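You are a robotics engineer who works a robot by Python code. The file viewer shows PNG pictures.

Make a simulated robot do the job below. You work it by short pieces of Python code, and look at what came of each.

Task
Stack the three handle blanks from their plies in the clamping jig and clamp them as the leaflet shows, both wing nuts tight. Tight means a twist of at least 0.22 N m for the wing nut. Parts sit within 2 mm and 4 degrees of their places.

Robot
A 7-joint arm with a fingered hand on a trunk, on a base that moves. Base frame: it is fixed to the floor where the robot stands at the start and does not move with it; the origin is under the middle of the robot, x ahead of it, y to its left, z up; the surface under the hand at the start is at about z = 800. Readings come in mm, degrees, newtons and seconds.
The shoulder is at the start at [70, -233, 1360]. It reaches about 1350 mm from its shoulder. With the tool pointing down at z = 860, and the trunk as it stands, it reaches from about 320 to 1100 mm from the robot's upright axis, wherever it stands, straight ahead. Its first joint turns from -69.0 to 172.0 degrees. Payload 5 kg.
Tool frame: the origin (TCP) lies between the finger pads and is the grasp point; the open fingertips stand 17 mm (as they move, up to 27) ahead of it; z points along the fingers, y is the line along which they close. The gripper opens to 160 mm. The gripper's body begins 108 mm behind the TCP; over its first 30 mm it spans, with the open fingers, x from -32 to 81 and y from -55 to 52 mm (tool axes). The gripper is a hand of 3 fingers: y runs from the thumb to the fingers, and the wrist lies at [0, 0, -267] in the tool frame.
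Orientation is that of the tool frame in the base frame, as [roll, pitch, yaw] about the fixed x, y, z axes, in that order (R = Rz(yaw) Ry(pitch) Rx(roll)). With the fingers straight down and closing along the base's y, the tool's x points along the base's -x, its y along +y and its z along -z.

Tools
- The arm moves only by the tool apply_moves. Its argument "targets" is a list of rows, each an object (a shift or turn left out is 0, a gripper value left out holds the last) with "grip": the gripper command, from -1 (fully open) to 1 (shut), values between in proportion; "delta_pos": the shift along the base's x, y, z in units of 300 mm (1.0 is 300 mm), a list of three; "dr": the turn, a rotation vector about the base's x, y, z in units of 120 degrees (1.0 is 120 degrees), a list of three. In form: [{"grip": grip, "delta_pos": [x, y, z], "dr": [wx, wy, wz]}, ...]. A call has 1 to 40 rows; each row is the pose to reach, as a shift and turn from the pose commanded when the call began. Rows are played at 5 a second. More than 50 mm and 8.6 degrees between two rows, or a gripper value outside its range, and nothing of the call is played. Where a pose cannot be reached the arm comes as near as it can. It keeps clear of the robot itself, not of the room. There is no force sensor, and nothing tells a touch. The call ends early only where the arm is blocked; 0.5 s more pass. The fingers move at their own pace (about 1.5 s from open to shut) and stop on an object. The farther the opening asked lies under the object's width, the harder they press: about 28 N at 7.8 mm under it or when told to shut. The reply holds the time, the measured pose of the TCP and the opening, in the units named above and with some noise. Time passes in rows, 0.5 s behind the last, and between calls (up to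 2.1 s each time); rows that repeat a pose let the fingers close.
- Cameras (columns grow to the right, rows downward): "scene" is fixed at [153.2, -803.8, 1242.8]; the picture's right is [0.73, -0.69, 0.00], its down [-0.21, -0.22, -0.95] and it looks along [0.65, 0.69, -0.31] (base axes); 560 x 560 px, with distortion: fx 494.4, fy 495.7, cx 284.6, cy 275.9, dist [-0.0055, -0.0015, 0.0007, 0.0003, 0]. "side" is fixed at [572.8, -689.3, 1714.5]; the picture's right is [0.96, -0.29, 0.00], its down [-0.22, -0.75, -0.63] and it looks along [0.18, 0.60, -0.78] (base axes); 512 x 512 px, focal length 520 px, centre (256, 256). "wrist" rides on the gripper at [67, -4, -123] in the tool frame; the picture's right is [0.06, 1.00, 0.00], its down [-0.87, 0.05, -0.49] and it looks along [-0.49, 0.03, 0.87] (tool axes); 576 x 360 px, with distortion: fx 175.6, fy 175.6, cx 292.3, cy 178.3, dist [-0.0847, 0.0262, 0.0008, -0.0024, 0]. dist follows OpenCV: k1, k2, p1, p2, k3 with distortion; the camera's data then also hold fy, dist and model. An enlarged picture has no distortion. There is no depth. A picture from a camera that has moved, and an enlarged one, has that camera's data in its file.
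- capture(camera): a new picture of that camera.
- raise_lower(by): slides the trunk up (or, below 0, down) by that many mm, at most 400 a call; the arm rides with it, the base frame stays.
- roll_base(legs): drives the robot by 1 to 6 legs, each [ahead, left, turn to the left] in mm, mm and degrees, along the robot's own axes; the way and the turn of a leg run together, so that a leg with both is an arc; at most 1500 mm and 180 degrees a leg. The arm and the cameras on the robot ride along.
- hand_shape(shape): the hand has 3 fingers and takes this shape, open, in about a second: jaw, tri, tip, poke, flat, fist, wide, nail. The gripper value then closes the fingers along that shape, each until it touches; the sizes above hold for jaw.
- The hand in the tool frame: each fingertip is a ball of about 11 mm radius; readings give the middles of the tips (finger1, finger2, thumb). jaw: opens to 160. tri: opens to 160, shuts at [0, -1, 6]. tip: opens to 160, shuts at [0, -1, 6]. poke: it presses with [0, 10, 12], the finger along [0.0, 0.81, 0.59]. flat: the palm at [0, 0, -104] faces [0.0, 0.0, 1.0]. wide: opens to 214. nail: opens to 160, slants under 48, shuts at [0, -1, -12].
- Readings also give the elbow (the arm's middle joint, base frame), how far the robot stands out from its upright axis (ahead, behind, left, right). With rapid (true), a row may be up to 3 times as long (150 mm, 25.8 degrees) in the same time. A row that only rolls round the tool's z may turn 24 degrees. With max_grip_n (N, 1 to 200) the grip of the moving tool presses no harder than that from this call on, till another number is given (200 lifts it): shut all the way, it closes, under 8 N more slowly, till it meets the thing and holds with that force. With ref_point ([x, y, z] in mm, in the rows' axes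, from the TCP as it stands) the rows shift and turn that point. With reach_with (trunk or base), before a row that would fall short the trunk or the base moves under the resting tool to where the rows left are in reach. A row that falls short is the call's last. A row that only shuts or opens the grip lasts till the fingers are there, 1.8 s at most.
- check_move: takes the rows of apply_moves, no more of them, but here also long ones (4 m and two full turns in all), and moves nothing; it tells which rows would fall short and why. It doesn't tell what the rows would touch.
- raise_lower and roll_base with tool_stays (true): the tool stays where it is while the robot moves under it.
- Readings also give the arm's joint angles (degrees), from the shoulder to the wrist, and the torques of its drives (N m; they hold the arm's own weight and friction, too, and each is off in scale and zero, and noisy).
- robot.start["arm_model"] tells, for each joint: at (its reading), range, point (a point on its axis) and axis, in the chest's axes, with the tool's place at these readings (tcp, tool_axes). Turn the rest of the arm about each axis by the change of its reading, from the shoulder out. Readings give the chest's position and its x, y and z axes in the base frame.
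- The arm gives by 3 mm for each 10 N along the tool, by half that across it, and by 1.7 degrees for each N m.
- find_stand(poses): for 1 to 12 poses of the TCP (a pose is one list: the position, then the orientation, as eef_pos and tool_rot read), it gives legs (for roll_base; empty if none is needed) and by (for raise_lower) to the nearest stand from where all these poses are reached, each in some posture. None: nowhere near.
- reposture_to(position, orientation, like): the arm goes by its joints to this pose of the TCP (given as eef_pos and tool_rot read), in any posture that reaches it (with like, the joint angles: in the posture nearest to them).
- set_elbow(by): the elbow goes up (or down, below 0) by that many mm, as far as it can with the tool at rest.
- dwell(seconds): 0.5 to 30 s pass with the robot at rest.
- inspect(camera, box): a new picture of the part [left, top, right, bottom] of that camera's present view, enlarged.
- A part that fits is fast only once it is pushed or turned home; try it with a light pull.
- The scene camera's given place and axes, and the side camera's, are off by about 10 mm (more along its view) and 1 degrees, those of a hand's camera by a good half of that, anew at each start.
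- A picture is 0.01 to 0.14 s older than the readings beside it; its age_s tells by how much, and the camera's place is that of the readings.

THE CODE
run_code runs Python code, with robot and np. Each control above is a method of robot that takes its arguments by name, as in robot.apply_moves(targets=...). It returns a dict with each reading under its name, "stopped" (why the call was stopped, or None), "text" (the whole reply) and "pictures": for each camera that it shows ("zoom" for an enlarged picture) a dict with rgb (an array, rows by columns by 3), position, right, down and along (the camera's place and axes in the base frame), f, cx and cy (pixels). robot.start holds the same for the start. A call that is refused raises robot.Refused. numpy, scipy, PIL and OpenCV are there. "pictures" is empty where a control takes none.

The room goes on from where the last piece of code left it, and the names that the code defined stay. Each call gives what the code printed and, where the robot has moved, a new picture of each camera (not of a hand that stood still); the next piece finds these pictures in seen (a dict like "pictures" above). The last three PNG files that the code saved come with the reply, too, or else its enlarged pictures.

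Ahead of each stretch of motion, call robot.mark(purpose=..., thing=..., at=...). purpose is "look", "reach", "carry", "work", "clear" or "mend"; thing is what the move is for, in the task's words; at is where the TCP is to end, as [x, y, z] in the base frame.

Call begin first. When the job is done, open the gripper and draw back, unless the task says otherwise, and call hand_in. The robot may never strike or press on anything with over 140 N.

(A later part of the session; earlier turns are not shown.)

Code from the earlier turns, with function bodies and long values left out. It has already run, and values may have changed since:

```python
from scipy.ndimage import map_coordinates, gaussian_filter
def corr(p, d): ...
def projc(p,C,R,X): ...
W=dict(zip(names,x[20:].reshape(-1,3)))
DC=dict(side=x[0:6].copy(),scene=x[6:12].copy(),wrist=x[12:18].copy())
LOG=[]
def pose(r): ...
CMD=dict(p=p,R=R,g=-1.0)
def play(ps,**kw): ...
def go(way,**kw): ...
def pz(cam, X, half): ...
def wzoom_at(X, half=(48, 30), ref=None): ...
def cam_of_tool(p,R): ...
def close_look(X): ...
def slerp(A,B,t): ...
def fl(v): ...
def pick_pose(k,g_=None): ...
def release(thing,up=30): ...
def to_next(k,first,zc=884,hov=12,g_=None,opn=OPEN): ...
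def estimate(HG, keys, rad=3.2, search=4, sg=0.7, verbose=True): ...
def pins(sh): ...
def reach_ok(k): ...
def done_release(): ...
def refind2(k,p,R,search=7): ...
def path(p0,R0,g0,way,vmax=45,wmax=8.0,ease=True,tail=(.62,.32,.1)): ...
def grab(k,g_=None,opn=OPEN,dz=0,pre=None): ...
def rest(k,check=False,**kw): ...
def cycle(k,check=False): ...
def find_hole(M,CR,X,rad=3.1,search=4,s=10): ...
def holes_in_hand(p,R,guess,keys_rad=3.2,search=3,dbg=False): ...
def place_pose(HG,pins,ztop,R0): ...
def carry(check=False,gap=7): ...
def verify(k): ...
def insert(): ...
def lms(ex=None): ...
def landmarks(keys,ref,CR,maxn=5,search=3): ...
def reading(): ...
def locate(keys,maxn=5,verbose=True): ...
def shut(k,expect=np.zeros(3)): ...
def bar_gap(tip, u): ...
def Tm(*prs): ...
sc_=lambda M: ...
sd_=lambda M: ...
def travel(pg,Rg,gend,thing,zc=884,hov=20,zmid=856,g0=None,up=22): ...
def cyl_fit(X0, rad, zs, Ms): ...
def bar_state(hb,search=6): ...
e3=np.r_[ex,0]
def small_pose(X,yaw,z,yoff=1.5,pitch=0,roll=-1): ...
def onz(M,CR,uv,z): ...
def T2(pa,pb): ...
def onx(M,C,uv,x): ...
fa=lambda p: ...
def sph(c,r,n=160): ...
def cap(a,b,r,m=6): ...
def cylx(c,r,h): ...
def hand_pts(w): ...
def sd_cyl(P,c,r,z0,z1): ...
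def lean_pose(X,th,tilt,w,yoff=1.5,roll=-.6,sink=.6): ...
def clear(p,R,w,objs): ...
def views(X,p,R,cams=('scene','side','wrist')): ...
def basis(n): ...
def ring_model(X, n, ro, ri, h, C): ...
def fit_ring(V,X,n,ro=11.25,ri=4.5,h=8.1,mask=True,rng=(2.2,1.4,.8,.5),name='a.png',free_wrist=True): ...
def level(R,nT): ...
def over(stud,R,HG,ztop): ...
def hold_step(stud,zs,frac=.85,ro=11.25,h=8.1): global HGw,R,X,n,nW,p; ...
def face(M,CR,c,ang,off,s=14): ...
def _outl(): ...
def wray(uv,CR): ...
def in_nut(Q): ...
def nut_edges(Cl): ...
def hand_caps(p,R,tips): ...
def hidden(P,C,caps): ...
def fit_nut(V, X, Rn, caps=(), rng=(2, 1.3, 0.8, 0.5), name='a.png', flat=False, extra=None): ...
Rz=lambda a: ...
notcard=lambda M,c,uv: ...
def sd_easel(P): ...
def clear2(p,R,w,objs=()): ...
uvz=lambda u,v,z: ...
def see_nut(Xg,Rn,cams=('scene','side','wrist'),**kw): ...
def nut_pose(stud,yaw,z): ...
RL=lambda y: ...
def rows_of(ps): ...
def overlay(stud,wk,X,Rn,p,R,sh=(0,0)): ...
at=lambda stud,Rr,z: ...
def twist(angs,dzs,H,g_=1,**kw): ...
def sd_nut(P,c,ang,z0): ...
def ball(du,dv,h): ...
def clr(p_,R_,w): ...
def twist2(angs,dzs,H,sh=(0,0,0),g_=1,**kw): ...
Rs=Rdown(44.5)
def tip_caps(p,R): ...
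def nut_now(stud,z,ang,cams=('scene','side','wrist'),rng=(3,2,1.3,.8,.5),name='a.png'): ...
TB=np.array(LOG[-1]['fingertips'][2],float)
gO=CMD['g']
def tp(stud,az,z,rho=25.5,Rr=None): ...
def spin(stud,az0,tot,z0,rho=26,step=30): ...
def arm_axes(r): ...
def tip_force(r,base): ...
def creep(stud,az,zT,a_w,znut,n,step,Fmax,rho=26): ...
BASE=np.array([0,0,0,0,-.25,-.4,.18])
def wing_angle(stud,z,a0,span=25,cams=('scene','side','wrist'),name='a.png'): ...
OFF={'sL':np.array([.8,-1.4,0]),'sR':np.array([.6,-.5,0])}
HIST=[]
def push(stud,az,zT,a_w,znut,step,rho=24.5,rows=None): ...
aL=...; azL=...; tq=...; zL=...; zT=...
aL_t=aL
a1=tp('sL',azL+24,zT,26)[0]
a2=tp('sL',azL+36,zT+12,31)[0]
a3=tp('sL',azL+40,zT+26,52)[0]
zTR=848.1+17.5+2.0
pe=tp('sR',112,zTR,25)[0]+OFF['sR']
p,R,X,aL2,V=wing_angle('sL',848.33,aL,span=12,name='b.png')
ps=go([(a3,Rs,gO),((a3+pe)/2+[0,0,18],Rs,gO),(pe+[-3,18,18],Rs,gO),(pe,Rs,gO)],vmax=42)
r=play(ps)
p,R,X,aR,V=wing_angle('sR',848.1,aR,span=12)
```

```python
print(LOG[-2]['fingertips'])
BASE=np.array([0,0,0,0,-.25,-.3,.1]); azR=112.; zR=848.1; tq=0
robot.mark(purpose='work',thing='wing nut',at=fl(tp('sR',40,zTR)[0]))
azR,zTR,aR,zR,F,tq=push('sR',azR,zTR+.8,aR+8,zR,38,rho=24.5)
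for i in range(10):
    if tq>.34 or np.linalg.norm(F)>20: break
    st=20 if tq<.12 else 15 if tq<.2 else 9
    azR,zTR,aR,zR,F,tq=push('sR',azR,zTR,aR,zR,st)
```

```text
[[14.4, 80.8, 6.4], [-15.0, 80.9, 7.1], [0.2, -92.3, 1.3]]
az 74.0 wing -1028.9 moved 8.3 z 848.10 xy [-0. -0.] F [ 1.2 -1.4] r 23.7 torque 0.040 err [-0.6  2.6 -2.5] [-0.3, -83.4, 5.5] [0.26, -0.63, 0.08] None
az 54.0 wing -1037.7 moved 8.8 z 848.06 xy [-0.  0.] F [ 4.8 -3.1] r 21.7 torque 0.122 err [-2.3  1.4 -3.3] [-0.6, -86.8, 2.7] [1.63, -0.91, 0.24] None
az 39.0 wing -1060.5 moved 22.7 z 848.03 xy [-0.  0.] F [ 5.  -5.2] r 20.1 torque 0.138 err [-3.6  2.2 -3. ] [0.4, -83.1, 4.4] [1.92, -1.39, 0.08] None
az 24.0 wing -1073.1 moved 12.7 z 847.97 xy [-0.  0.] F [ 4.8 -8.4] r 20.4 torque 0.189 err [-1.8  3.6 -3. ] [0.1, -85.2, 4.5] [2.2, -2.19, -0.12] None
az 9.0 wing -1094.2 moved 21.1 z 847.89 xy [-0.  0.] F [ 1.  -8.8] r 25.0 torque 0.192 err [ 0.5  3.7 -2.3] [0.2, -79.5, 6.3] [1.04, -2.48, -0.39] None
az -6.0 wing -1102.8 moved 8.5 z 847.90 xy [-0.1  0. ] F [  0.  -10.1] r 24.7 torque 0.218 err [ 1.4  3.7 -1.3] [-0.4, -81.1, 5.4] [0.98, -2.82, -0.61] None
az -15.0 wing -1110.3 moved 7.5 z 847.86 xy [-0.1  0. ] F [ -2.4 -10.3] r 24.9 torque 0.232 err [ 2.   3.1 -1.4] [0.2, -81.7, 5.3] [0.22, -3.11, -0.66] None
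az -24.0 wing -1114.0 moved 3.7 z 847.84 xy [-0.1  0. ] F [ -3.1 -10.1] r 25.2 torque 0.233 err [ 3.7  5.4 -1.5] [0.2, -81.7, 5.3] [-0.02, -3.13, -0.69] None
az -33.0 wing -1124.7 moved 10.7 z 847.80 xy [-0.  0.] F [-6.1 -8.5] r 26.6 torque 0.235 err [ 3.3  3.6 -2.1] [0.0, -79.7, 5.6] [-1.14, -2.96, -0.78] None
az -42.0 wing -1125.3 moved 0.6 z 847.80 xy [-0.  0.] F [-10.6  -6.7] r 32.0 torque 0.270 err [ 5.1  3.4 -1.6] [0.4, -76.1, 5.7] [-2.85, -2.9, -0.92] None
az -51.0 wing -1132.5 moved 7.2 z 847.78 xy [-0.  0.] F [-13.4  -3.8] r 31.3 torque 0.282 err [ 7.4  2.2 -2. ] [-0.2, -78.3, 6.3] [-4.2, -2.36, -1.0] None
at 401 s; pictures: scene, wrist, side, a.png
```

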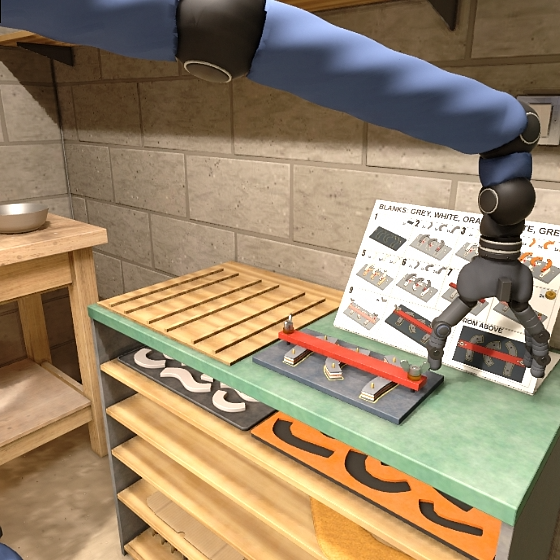

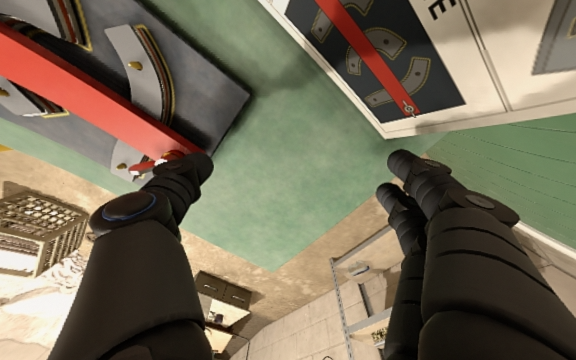

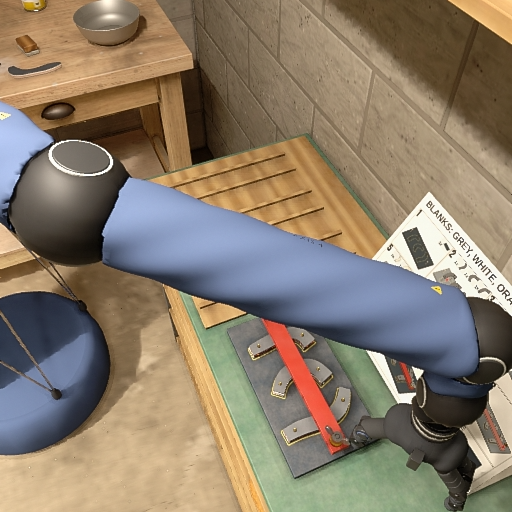

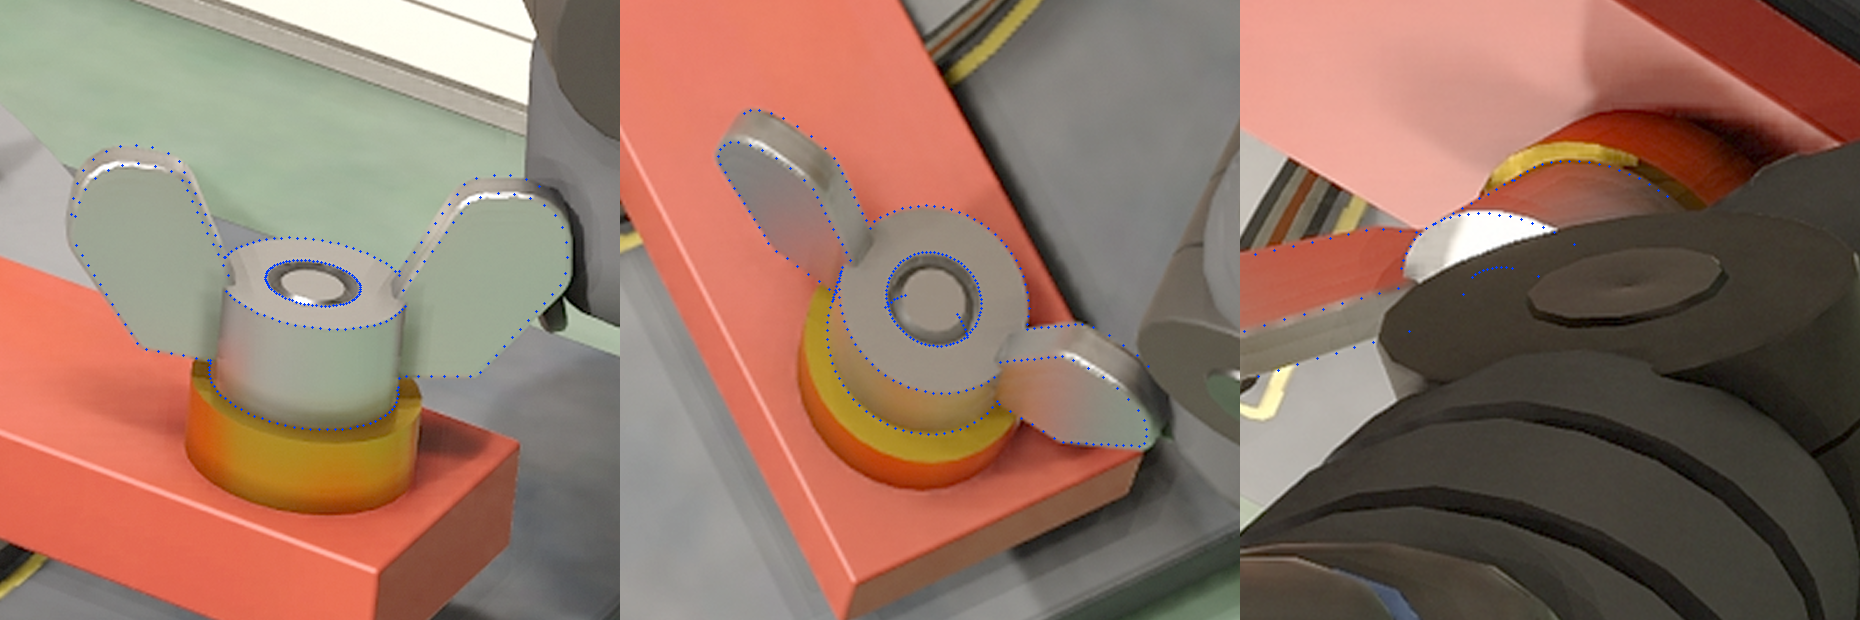

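```python
def wf(stud,a,r_,t_,z):
    e=np.array([np.cos(np.radians(a)),np.sin(np.radians(a))]); n_=np.array([-e[1],e[0]])
    return (np.r_[W[stud][:2]+r_*e+t_*n_,z]-Rs.apply(TB)+OFF[stud],Rs,gO)
def pushw(stud,a_w,znut,pts,zT):
    ps=[wf(stud,a_w,r_,t_,zT) for r_,t_ in pts]
    r=robot.apply_moves(targets=rows_of(ps)); LOG.append(r); CMD.update(p=ps[-1][0])
    F=tip_force(r,BASE); p_,R_,X_,a_,V_=wing_angle(stud,znut,a_w-5,span=15)
    T=p_+R_.apply(r['fingertips'][2])-np.r_[W[stud][:2],znut]; e=np.array([np.cos(np.radians(a_)),np.sin(np.radians(a_))]); n_=np.array([-e[1],e[0]]); rc=T[:2]@e
    C=e*min(rc,22.5)+n_*1.9; tq=-(C[0]*F[1]-C[1]*F[0])/1000
    print('wing %.1f moved %.1f'%(a_,a_w-a_),'z %.2f'%X_[2],'F',F.round(1),'r %.1f t %.1f h %.1f torque %.3f'%(rc,T[:2]@n_,T[2],tq),'err',(p_-CMD['p']).round(1),r['fingertips'][2],r['joint torques'][4:],r['stopped'])
    HIST.append((stud,a_,tq,F)); return a_,znut-(a_w-a_)/360*1.25,F,tq
zTR=CMD['p'][2]+Rs.apply(TB)[2]+.5
aR,zR,F,tq=pushw('sR',aR,zR,[(25,9),(25,18),(20.5,19.5)],zTR)
```

```text
wing -1131.6 moved -0.9 z 847.81 F [-0.3 -0.2] r 19.9 t 16.3 h 19.0 torque 0.007 err [-2.4 -0.7 -1.5] [-0.2, -82.5, 4.6] [-0.29, -0.31, 0.0] None
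at 402 s; pictures: scene, wrist, side, a.png
```

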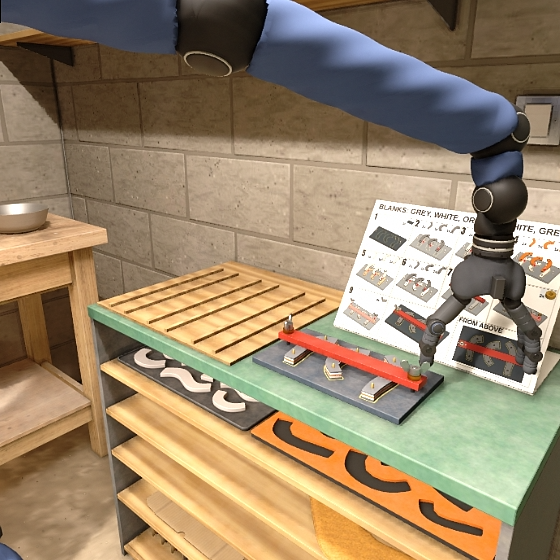

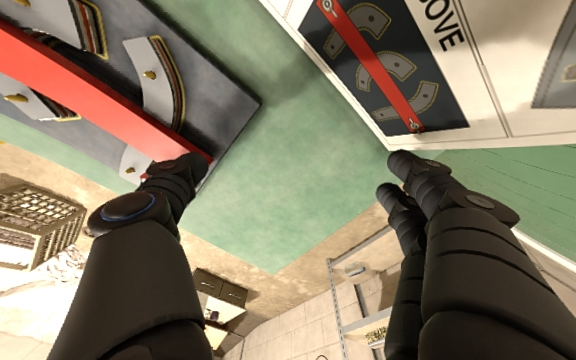

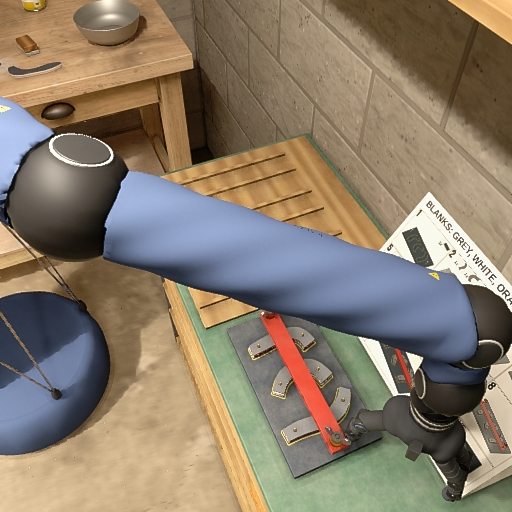

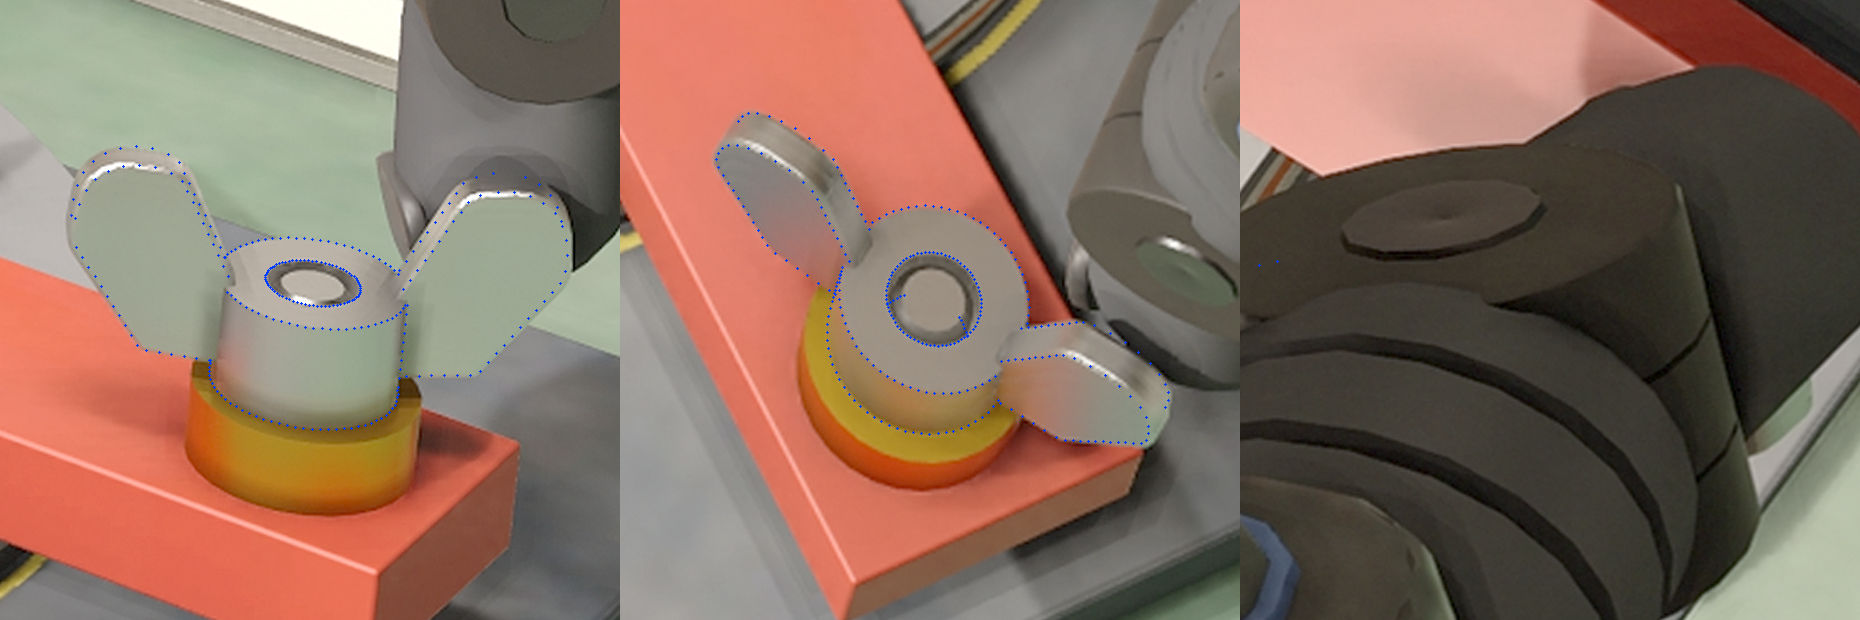

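```python
t_=3.0
aR,zR,F,tq=pushw('sR',aR,zR,[(19,13),(18.5,7),(18.5,t_)],zTR)
for i in range(8):
    if tq>.35 or np.linalg.norm(F)>24: break
    t_-=float(np.clip((.37-tq)*22,.8,3.5))
    aR,zR,F,tq=pushw('sR',aR,zR,[(18.,t_)],zTR)
```

```text
wing -1133.2 moved 1.6 z 847.78 F [-11.8  -8.5] r 18.6 t 11.3 h 16.6 torque 0.271 err [ 3.5  4.8 -2.6] [-0.1, -80.3, 5.6] [-3.31, -3.13, -1.31] None
wing -1139.6 moved 6.4 z 847.76 F [-14.8  -8.4] r 17.5 t 11.5 h 16.7 torque 0.297 err [ 4.   4.5 -2.4] [-0.1, -80.3, 5.6] [-4.37, -3.38, -1.38] None
wing -1143.8 moved 4.2 z 847.74 F [-20.1 -10.4] r 15.5 t 11.5 h 18.1 torque 0.351 err [ 4.8  5.8 -1.9] [0.2, -80.8, 5.0] [-5.96, -4.26, -1.81] None
at 405 s; pictures: scene, wrist, side, a.png
```

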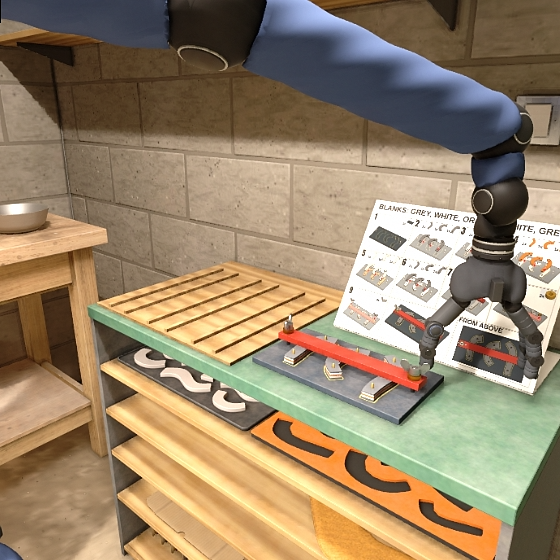

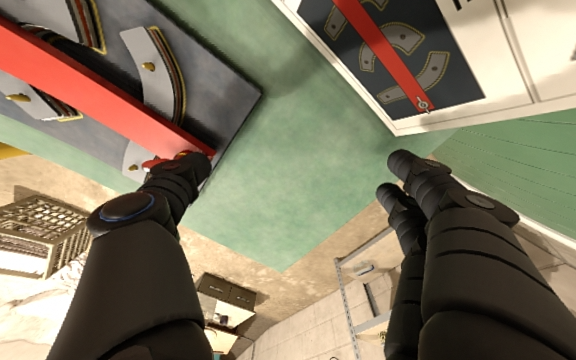

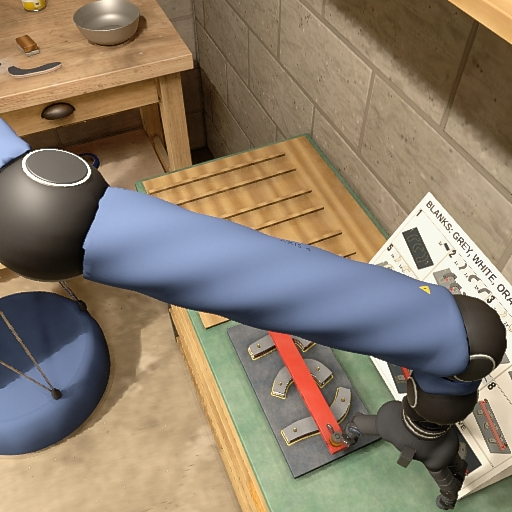

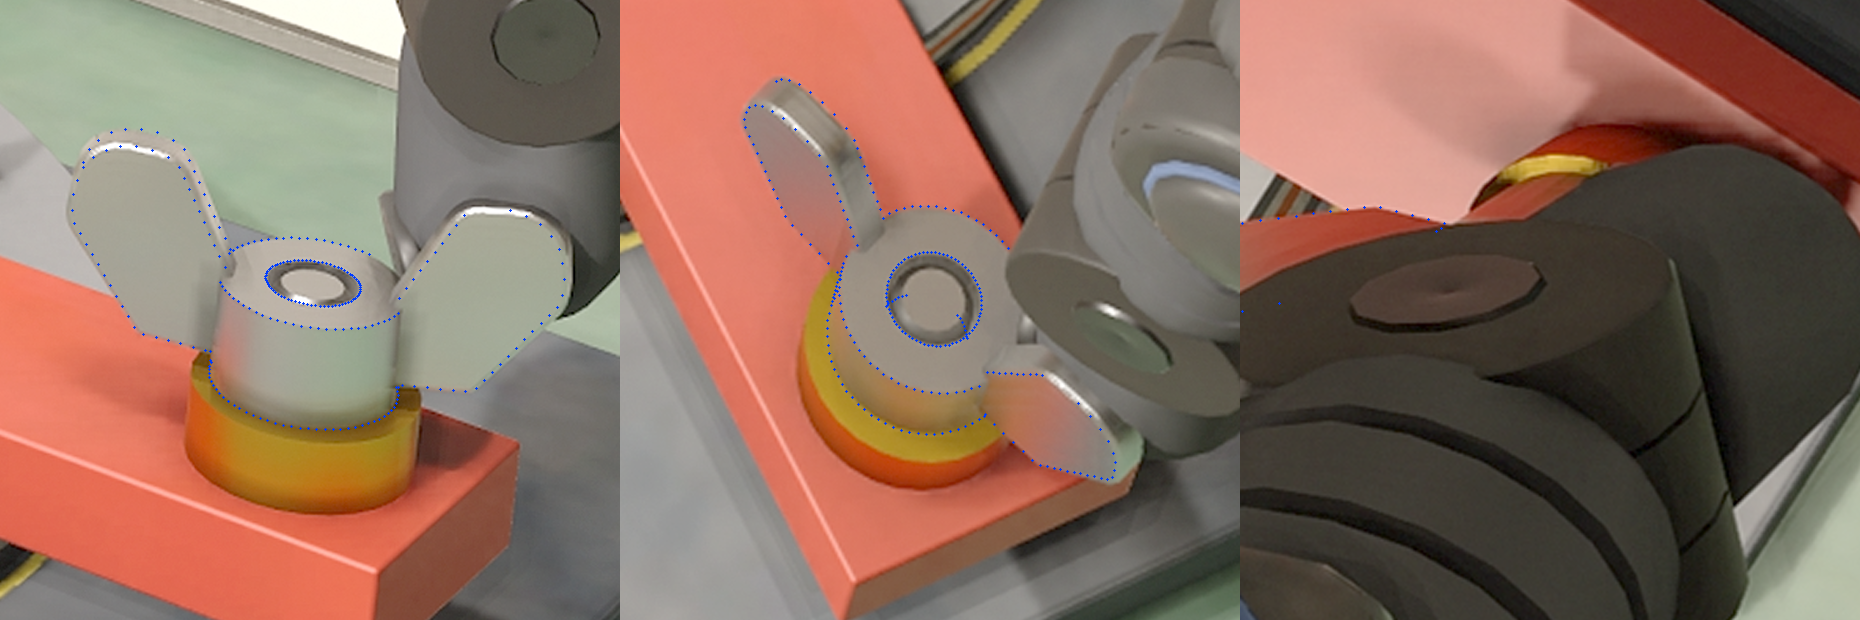

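```python
def yaw_err():
    p_,R_=pose(LOG[-1]); return np.degrees((R_*Rs.inv()).as_rotvec()).round(2)
print('twist of the hand',yaw_err())
for i in range(3):
    aR,zR,F,tq=pushw('sR',aR,zR,[(22.5,t_)],zTR); print(yaw_err())
    if tq>.37: break
```

```text
twist of the hand [ 0.26 -0.72 -2.8 ]
wing -1144.3 moved 0.5 z 847.74 F [-19.4 -13.1] r 16.1 t 11.5 h 16.4 torque 0.379 err [ 6.   6.3 -2.5] [0.5, -84.6, 5.4] [-5.4, -5.02, -1.94] None
[-0.1  -0.92 -3.2 ]
at 405 s; pictures: scene, wrist, side, a.png
```

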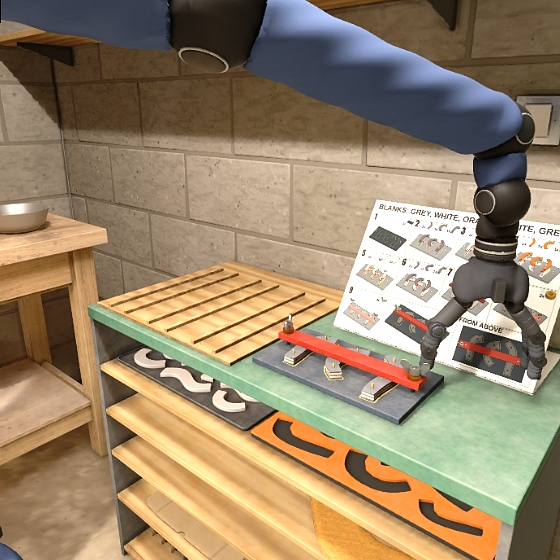

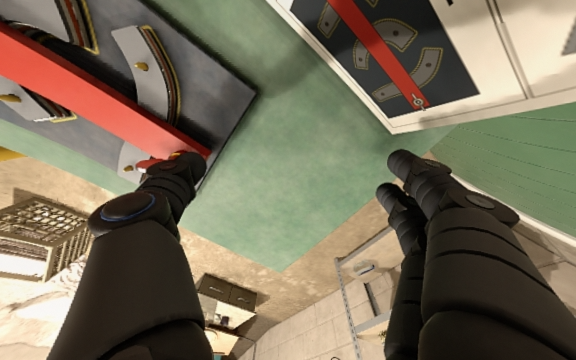

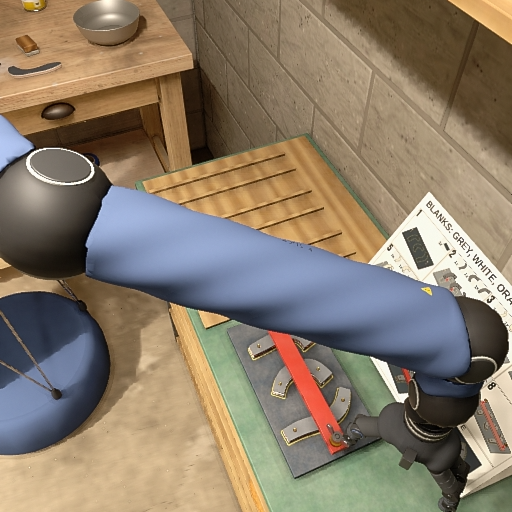

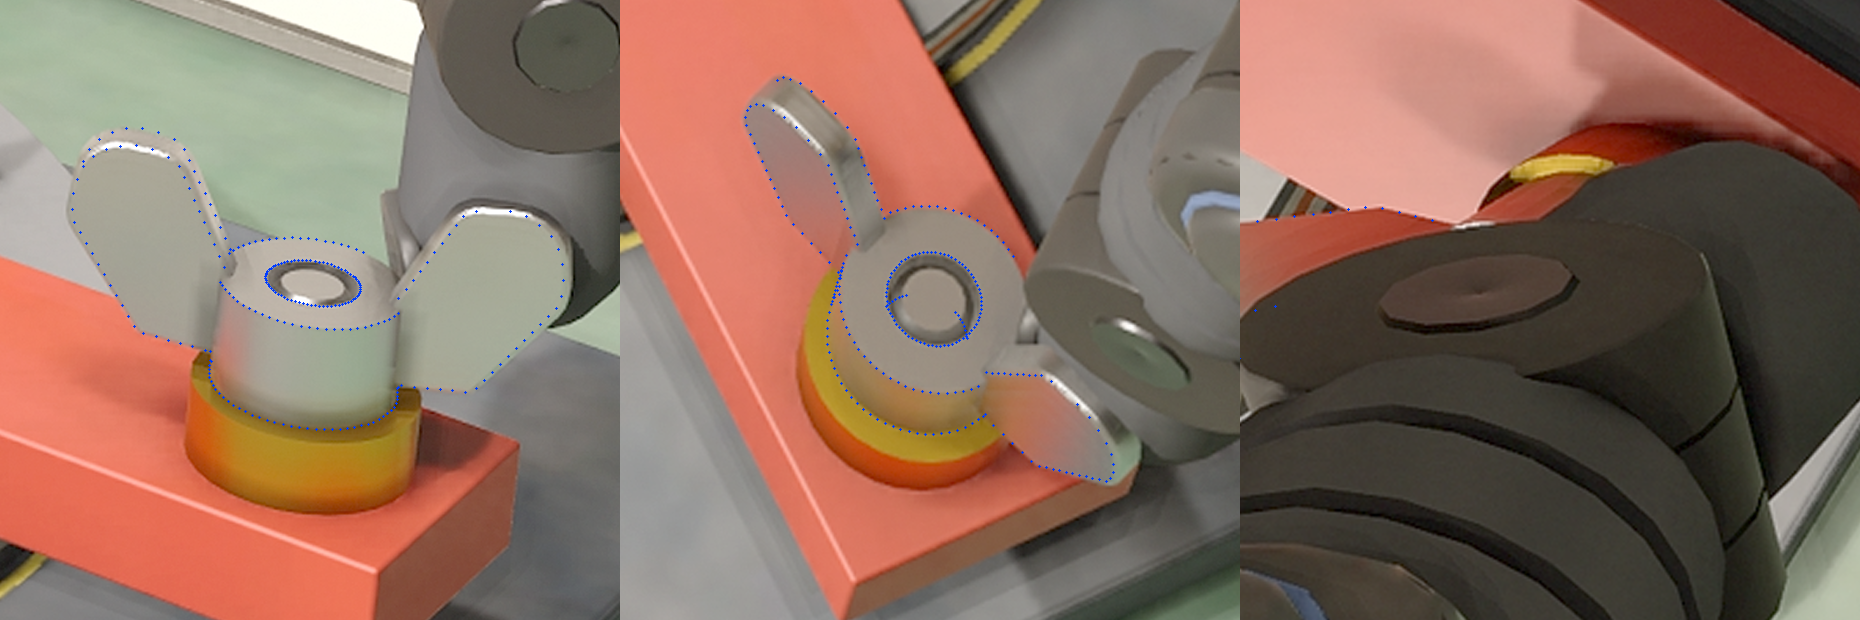

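```python
t_=1.5
aR,zR,F,tq=pushw('sR',aR,zR,[(22,11),(23,18),(23,11),(22.5,5),(22,t_)],zTR); print(yaw_err())
for i in range(5):
    if tq>.37 or np.linalg.norm(F)>24: break
    t_-=float(np.clip((.39-tq)*15,.3,2))
    aR,zR,F,tq=pushw('sR',aR,zR,[(21.,t_)],zTR); print(yaw_err())
```

```text
wing -1147.8 moved 3.5 z 847.73 F [-16.1 -11.6] r 18.2 t 12.0 h 19.3 torque 0.359 err [ 4.   6.9 -1.9] [-0.6, -80.3, 4.3] [-4.22, -4.34, -1.71] None
[ 0.21 -0.08 -2.2 ]
wing -1150.0 moved 2.1 z 847.72 F [-19.6 -10.1] r 18.7 t 12.5 h 17.5 torque 0.414 err [ 4.3  5.  -1.8] [0.3, -79.7, 6.3] [-5.69, -4.4, -1.65] None
[ 0.41 -0.3  -2.9 ]
at 407 s; pictures: scene, wrist, side, a.png
```

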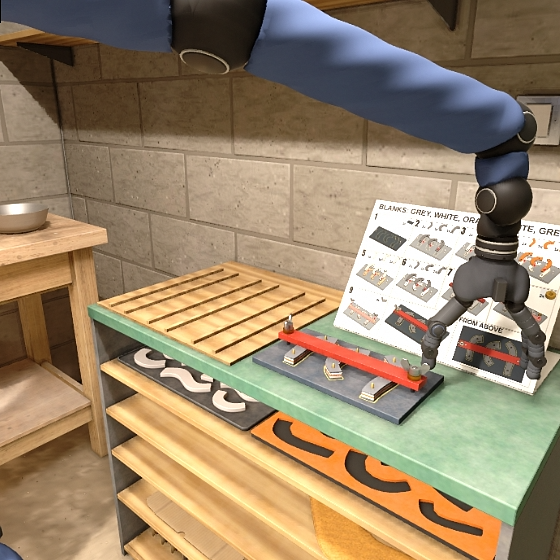

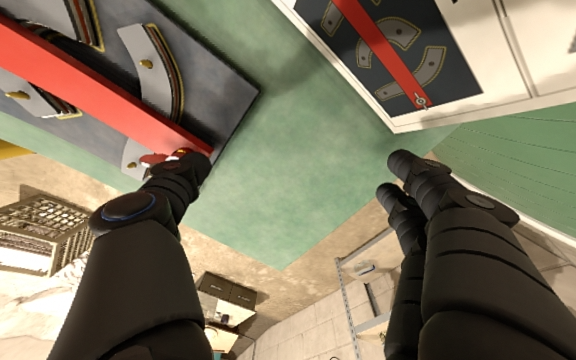

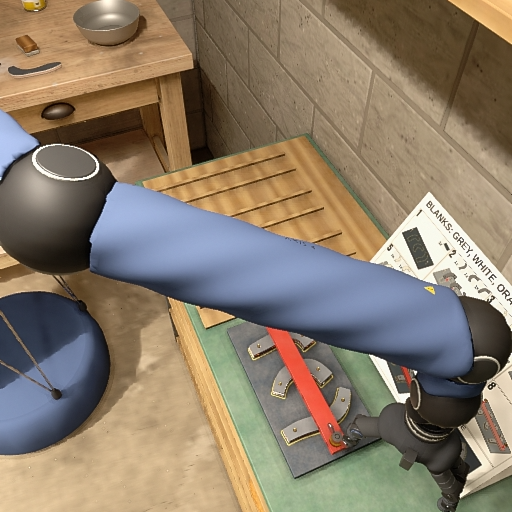

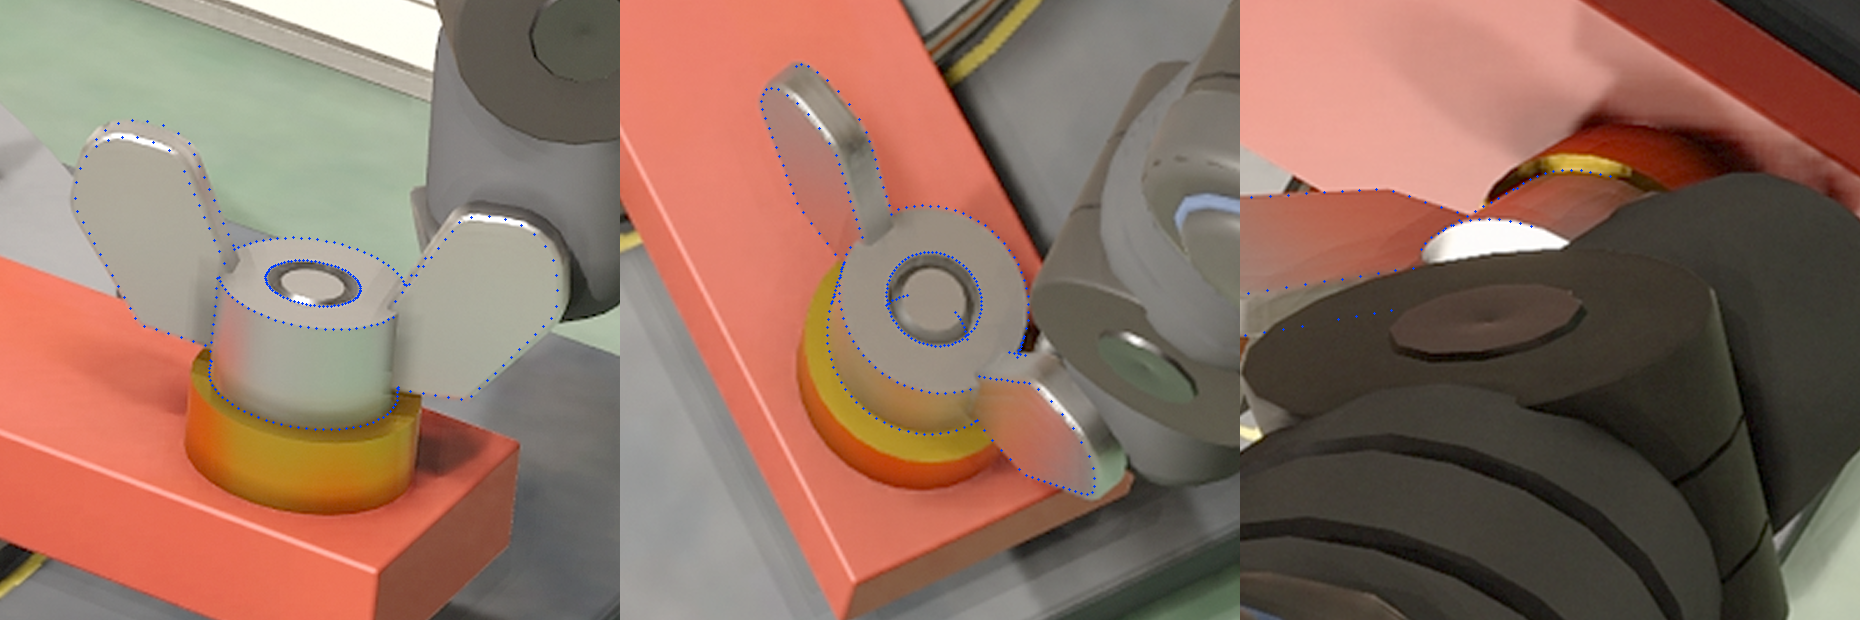

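```python
aR_t=aR; zTL=848.33+17.5+2.0
b1=wf('sR',aR,22,12,zTR)[0]; b2=wf('sR',aR,23,20,zTR+1)[0]; b3=wf('sR',aR,23,24,zTR+16)[0]
pe=wf('sL',aL,21,20,zTL)[0]
robot.mark(purpose='reach',thing='wing nut',at=fl(pe))
ps=[(b1,Rs,gO),(b2,Rs,gO),(b3,Rs,gO)]+path(b3,Rs,gO,[(b3+[0,35,14],Rs,gO),((b3+pe)/2+[0,0,26],Rs,gO),(pe+[0,-6,27],Rs,gO),(pe,Rs,gO)],vmax=42)
print(len(ps),robot.check_move(targets=rows_of(ps))['text'][:40],[round(float(min(sd_nut(p_+R_.apply(sph(TB,13)),W['sL'],aL,848.3).min(),sd_nut(p_+R_.apply(sph(TB,13)),W['sR'],aR,847.7).min())),1) for p_,R_,_ in ps])
```

```text
13 every row is in reach
fingertips at the  [-1.7, 5.8, 13.7, 24.1, 44.8, 67.5, 98.0, 99.0, 72.9, 35.4, 12.1, 7.1, 6.7]
at 407 s; pictures: scene, wrist, side
```

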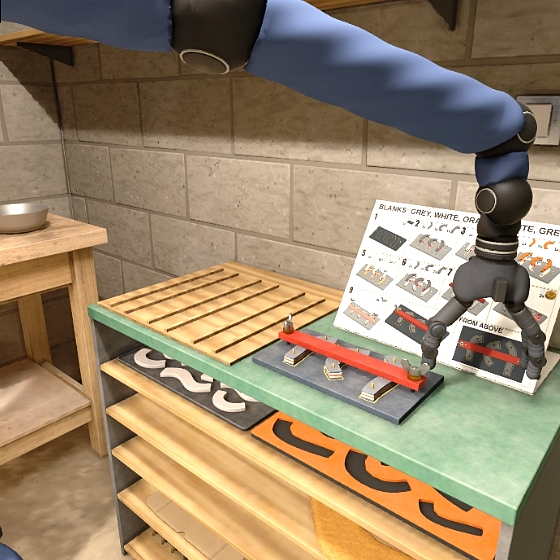

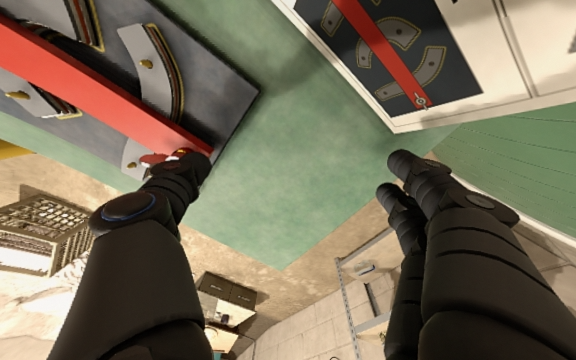

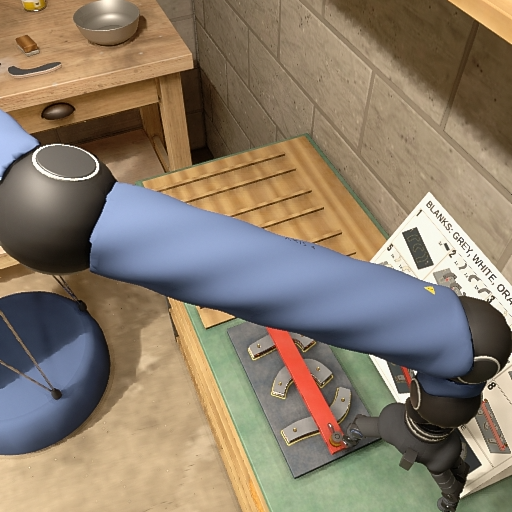

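```python
aLf=aL+180
pe=wf('sL',aLf,21,20,zTL)[0]
robot.mark(purpose='reach',thing='wing nut',at=fl(pe))
ps=[(b1,Rs,gO),(b2,Rs,gO),(b3,Rs,gO)]+path(b3,Rs,gO,[(b3+[0,35,14],Rs,gO),((b3+pe)/2+[0,0,28],Rs,gO),(pe+[0,-14,30],Rs,gO),(pe+[0,0,15],Rs,gO),(pe,Rs,gO)],vmax=42)
cl=[round(float(min(sd_nut(p_+R_.apply(sph(TB,13)),W['sL'],aL,848.3).min(),sd_nut(p_+R_.apply(sph(TB,13)),W['sR'],aR,847.7).min())),1) for p_,R_,_ in ps]
P=np.vstack([p_+R_.apply(np.array([[x,y,z] for x in(-28,28) for y,z in((95,17),(92,-20),(85,-60))]+[[83,0,-112]])) for p_,R_,_ in ps]); e_=(883+(P[:,2]-803)*.567-P@e3).min()
t=robot.check_move(targets=rows_of(ps))['text']; print(len(ps),cl,e_,t[:30]); assert min(cl[1:])>3.5 and e_>15 and t.startswith('every')
r=play(ps); print(r['fingertips'],r['joint torques'],tip_force(r,BASE))
p,R,X,aLf,V=wing_angle('sL',848.33,aLf,span=12,name='b.png'); print('left',aLf-180-aL_t,X)
p,R,X,a_,V=wing_angle('sR',847.72,aR,span=12,cams=('scene','side')); print('right',a_-aR_t,X)
```

```text
14 [-1.7, 5.8, 13.7, 24.5, 47.0, 74.4, 99.0, 99.0, 65.7, 32.6, 14.2, 8.3, 3.7, 3.7] 30.348163881658593 every row is in reach
fingerti
t 411.4 pos [813.6, -185.6, 871.2] rot [-180.0, 0.0, 44.5] err [-2.5  0.3 -1.3] [ 0.  0. -0.] w 141.5 stopped None
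[[14.4, 80.8, 6.4], [-15.0, 80.9, 7.1], [0.1, -81.7, 5.8]] [40.83, 9.79, 20.17, 0.46, -0.47, -0.42, 0.22] [-0.18243362 -0.38636694]
left 0.5063276180221692 [ 750.8722482  -153.91800746  848.52151913]
right 0.973867092469618 [ 783.54812828 -422.64373665  847.73912871]
at 411 s; pictures: scene, wrist, side, b.png, a.png
```

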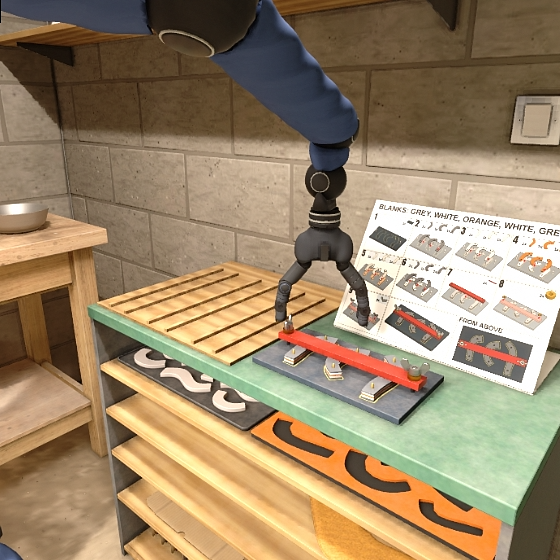

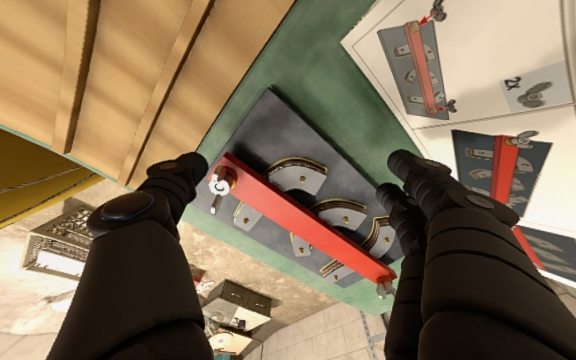

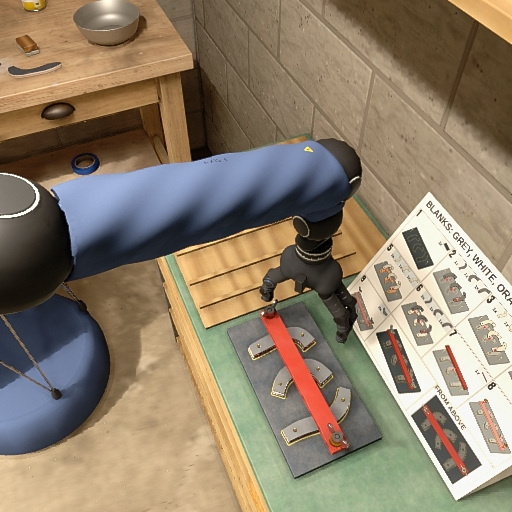

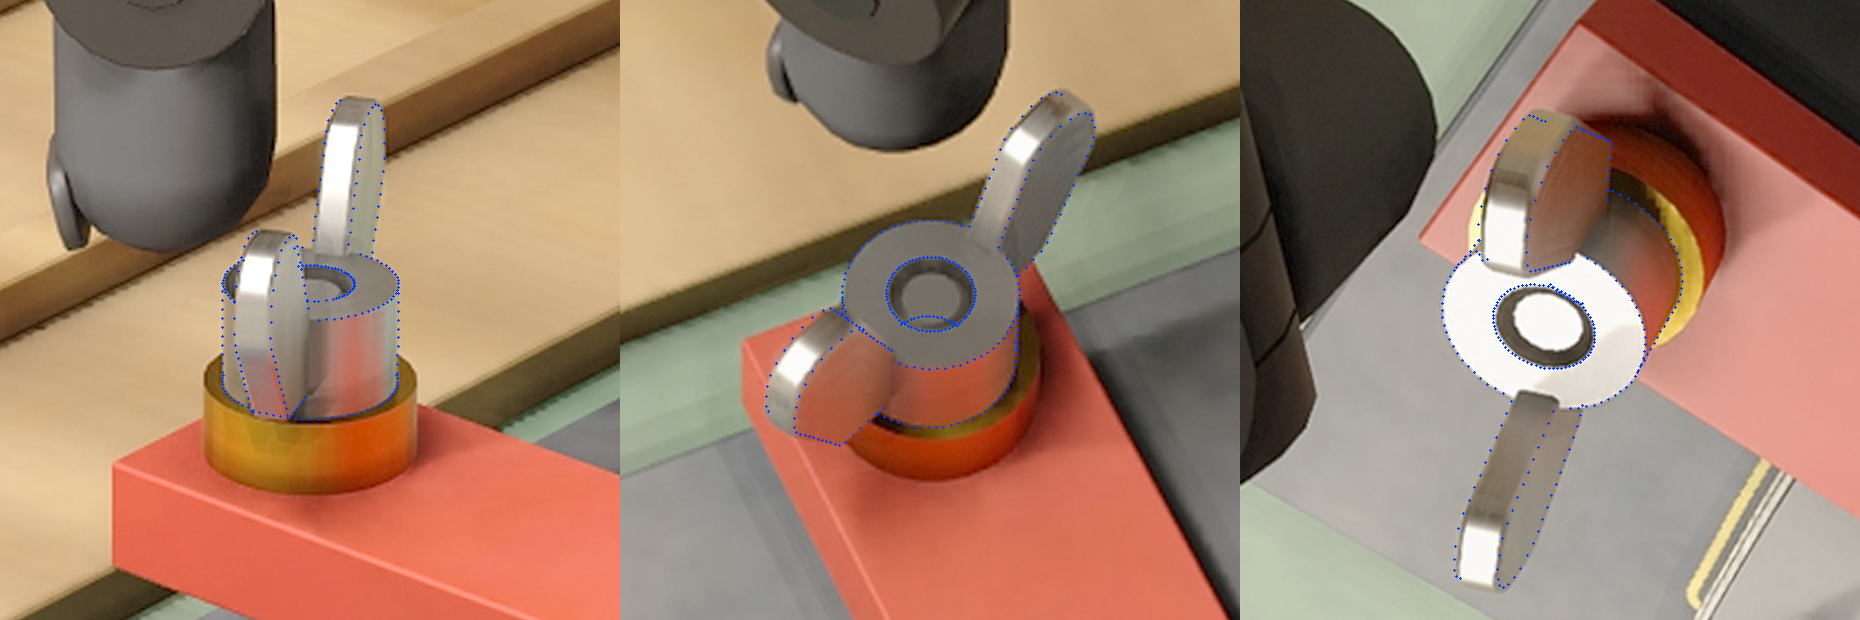

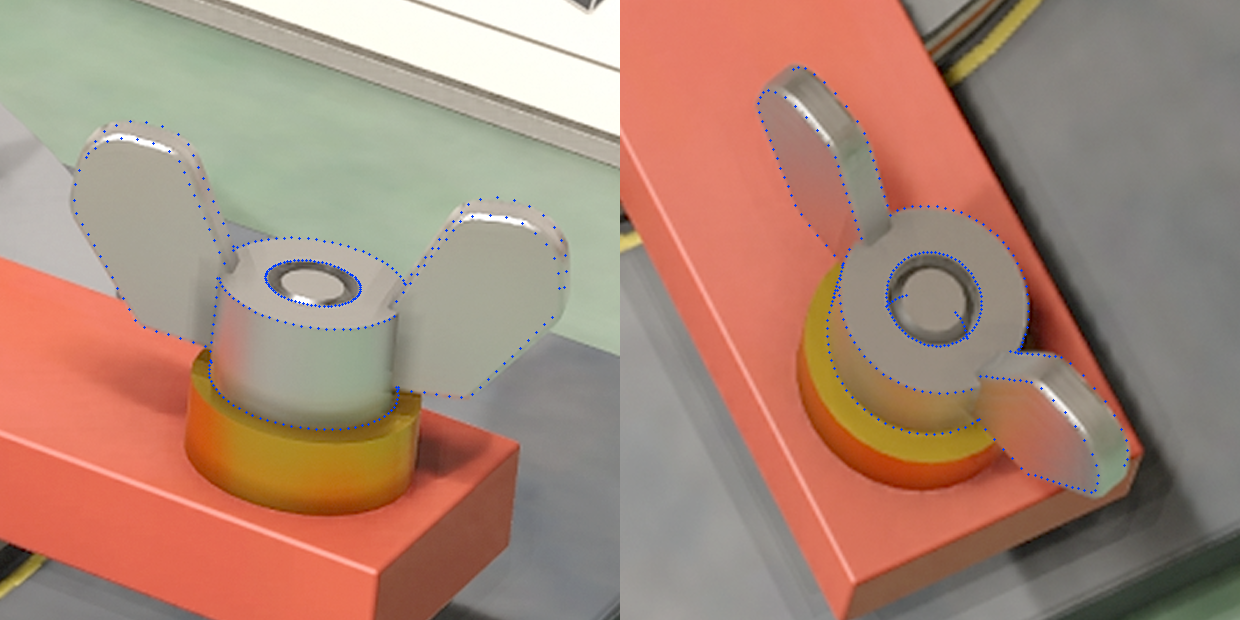

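```python
BASE=np.array([0,0,0,0,-.35,-.4,.15]); zL=848.4; zTL+=1.5
robot.mark(purpose='work',thing='wing nut',at=fl(wf('sL',aLf,20,0,zTL)[0]))
t_=3.0
aLf,zL,F,tq=pushw('sL',aLf,zL,[(21,13),(21,7),(21,t_)],zTL)
for i in range(7):
    if tq>.38 or np.linalg.norm(F)>24: break
    t_-=float(np.clip((.41-tq)*22,.8,4))
    aLf,zL,F,tq=pushw('sL',aLf,zL,[(20.5,t_)],zTL)
```

```text
wing -1048.0 moved 0.0 z 848.37 F [ 2.4 -7.1] r 16.9 t 11.4 h 20.1 torque 0.120 err [-3.9  2.2 -2.5] [-0.4, -88.1, 2.7] [-0.51, -2.37, -0.29] None
wing -1048.4 moved 0.4 z 848.37 F [  6.4 -13.4] r 17.5 t 11.0 h 20.2 torque 0.257 err [-5.1  4.6 -2.7] [0.2, -88.6, 2.4] [-0.05, -4.36, -0.38] None
wing -1048.8 moved 0.4 z 848.35 F [ 13.1 -20.2] r 18.9 t 10.3 h 20.4 torque 0.454 err [-5.3  7.7 -2.9] [0.2, -88.6, 2.4] [1.29, -6.7, -0.42] None
at 414 s; pictures: scene, wrist, side, a.png
```

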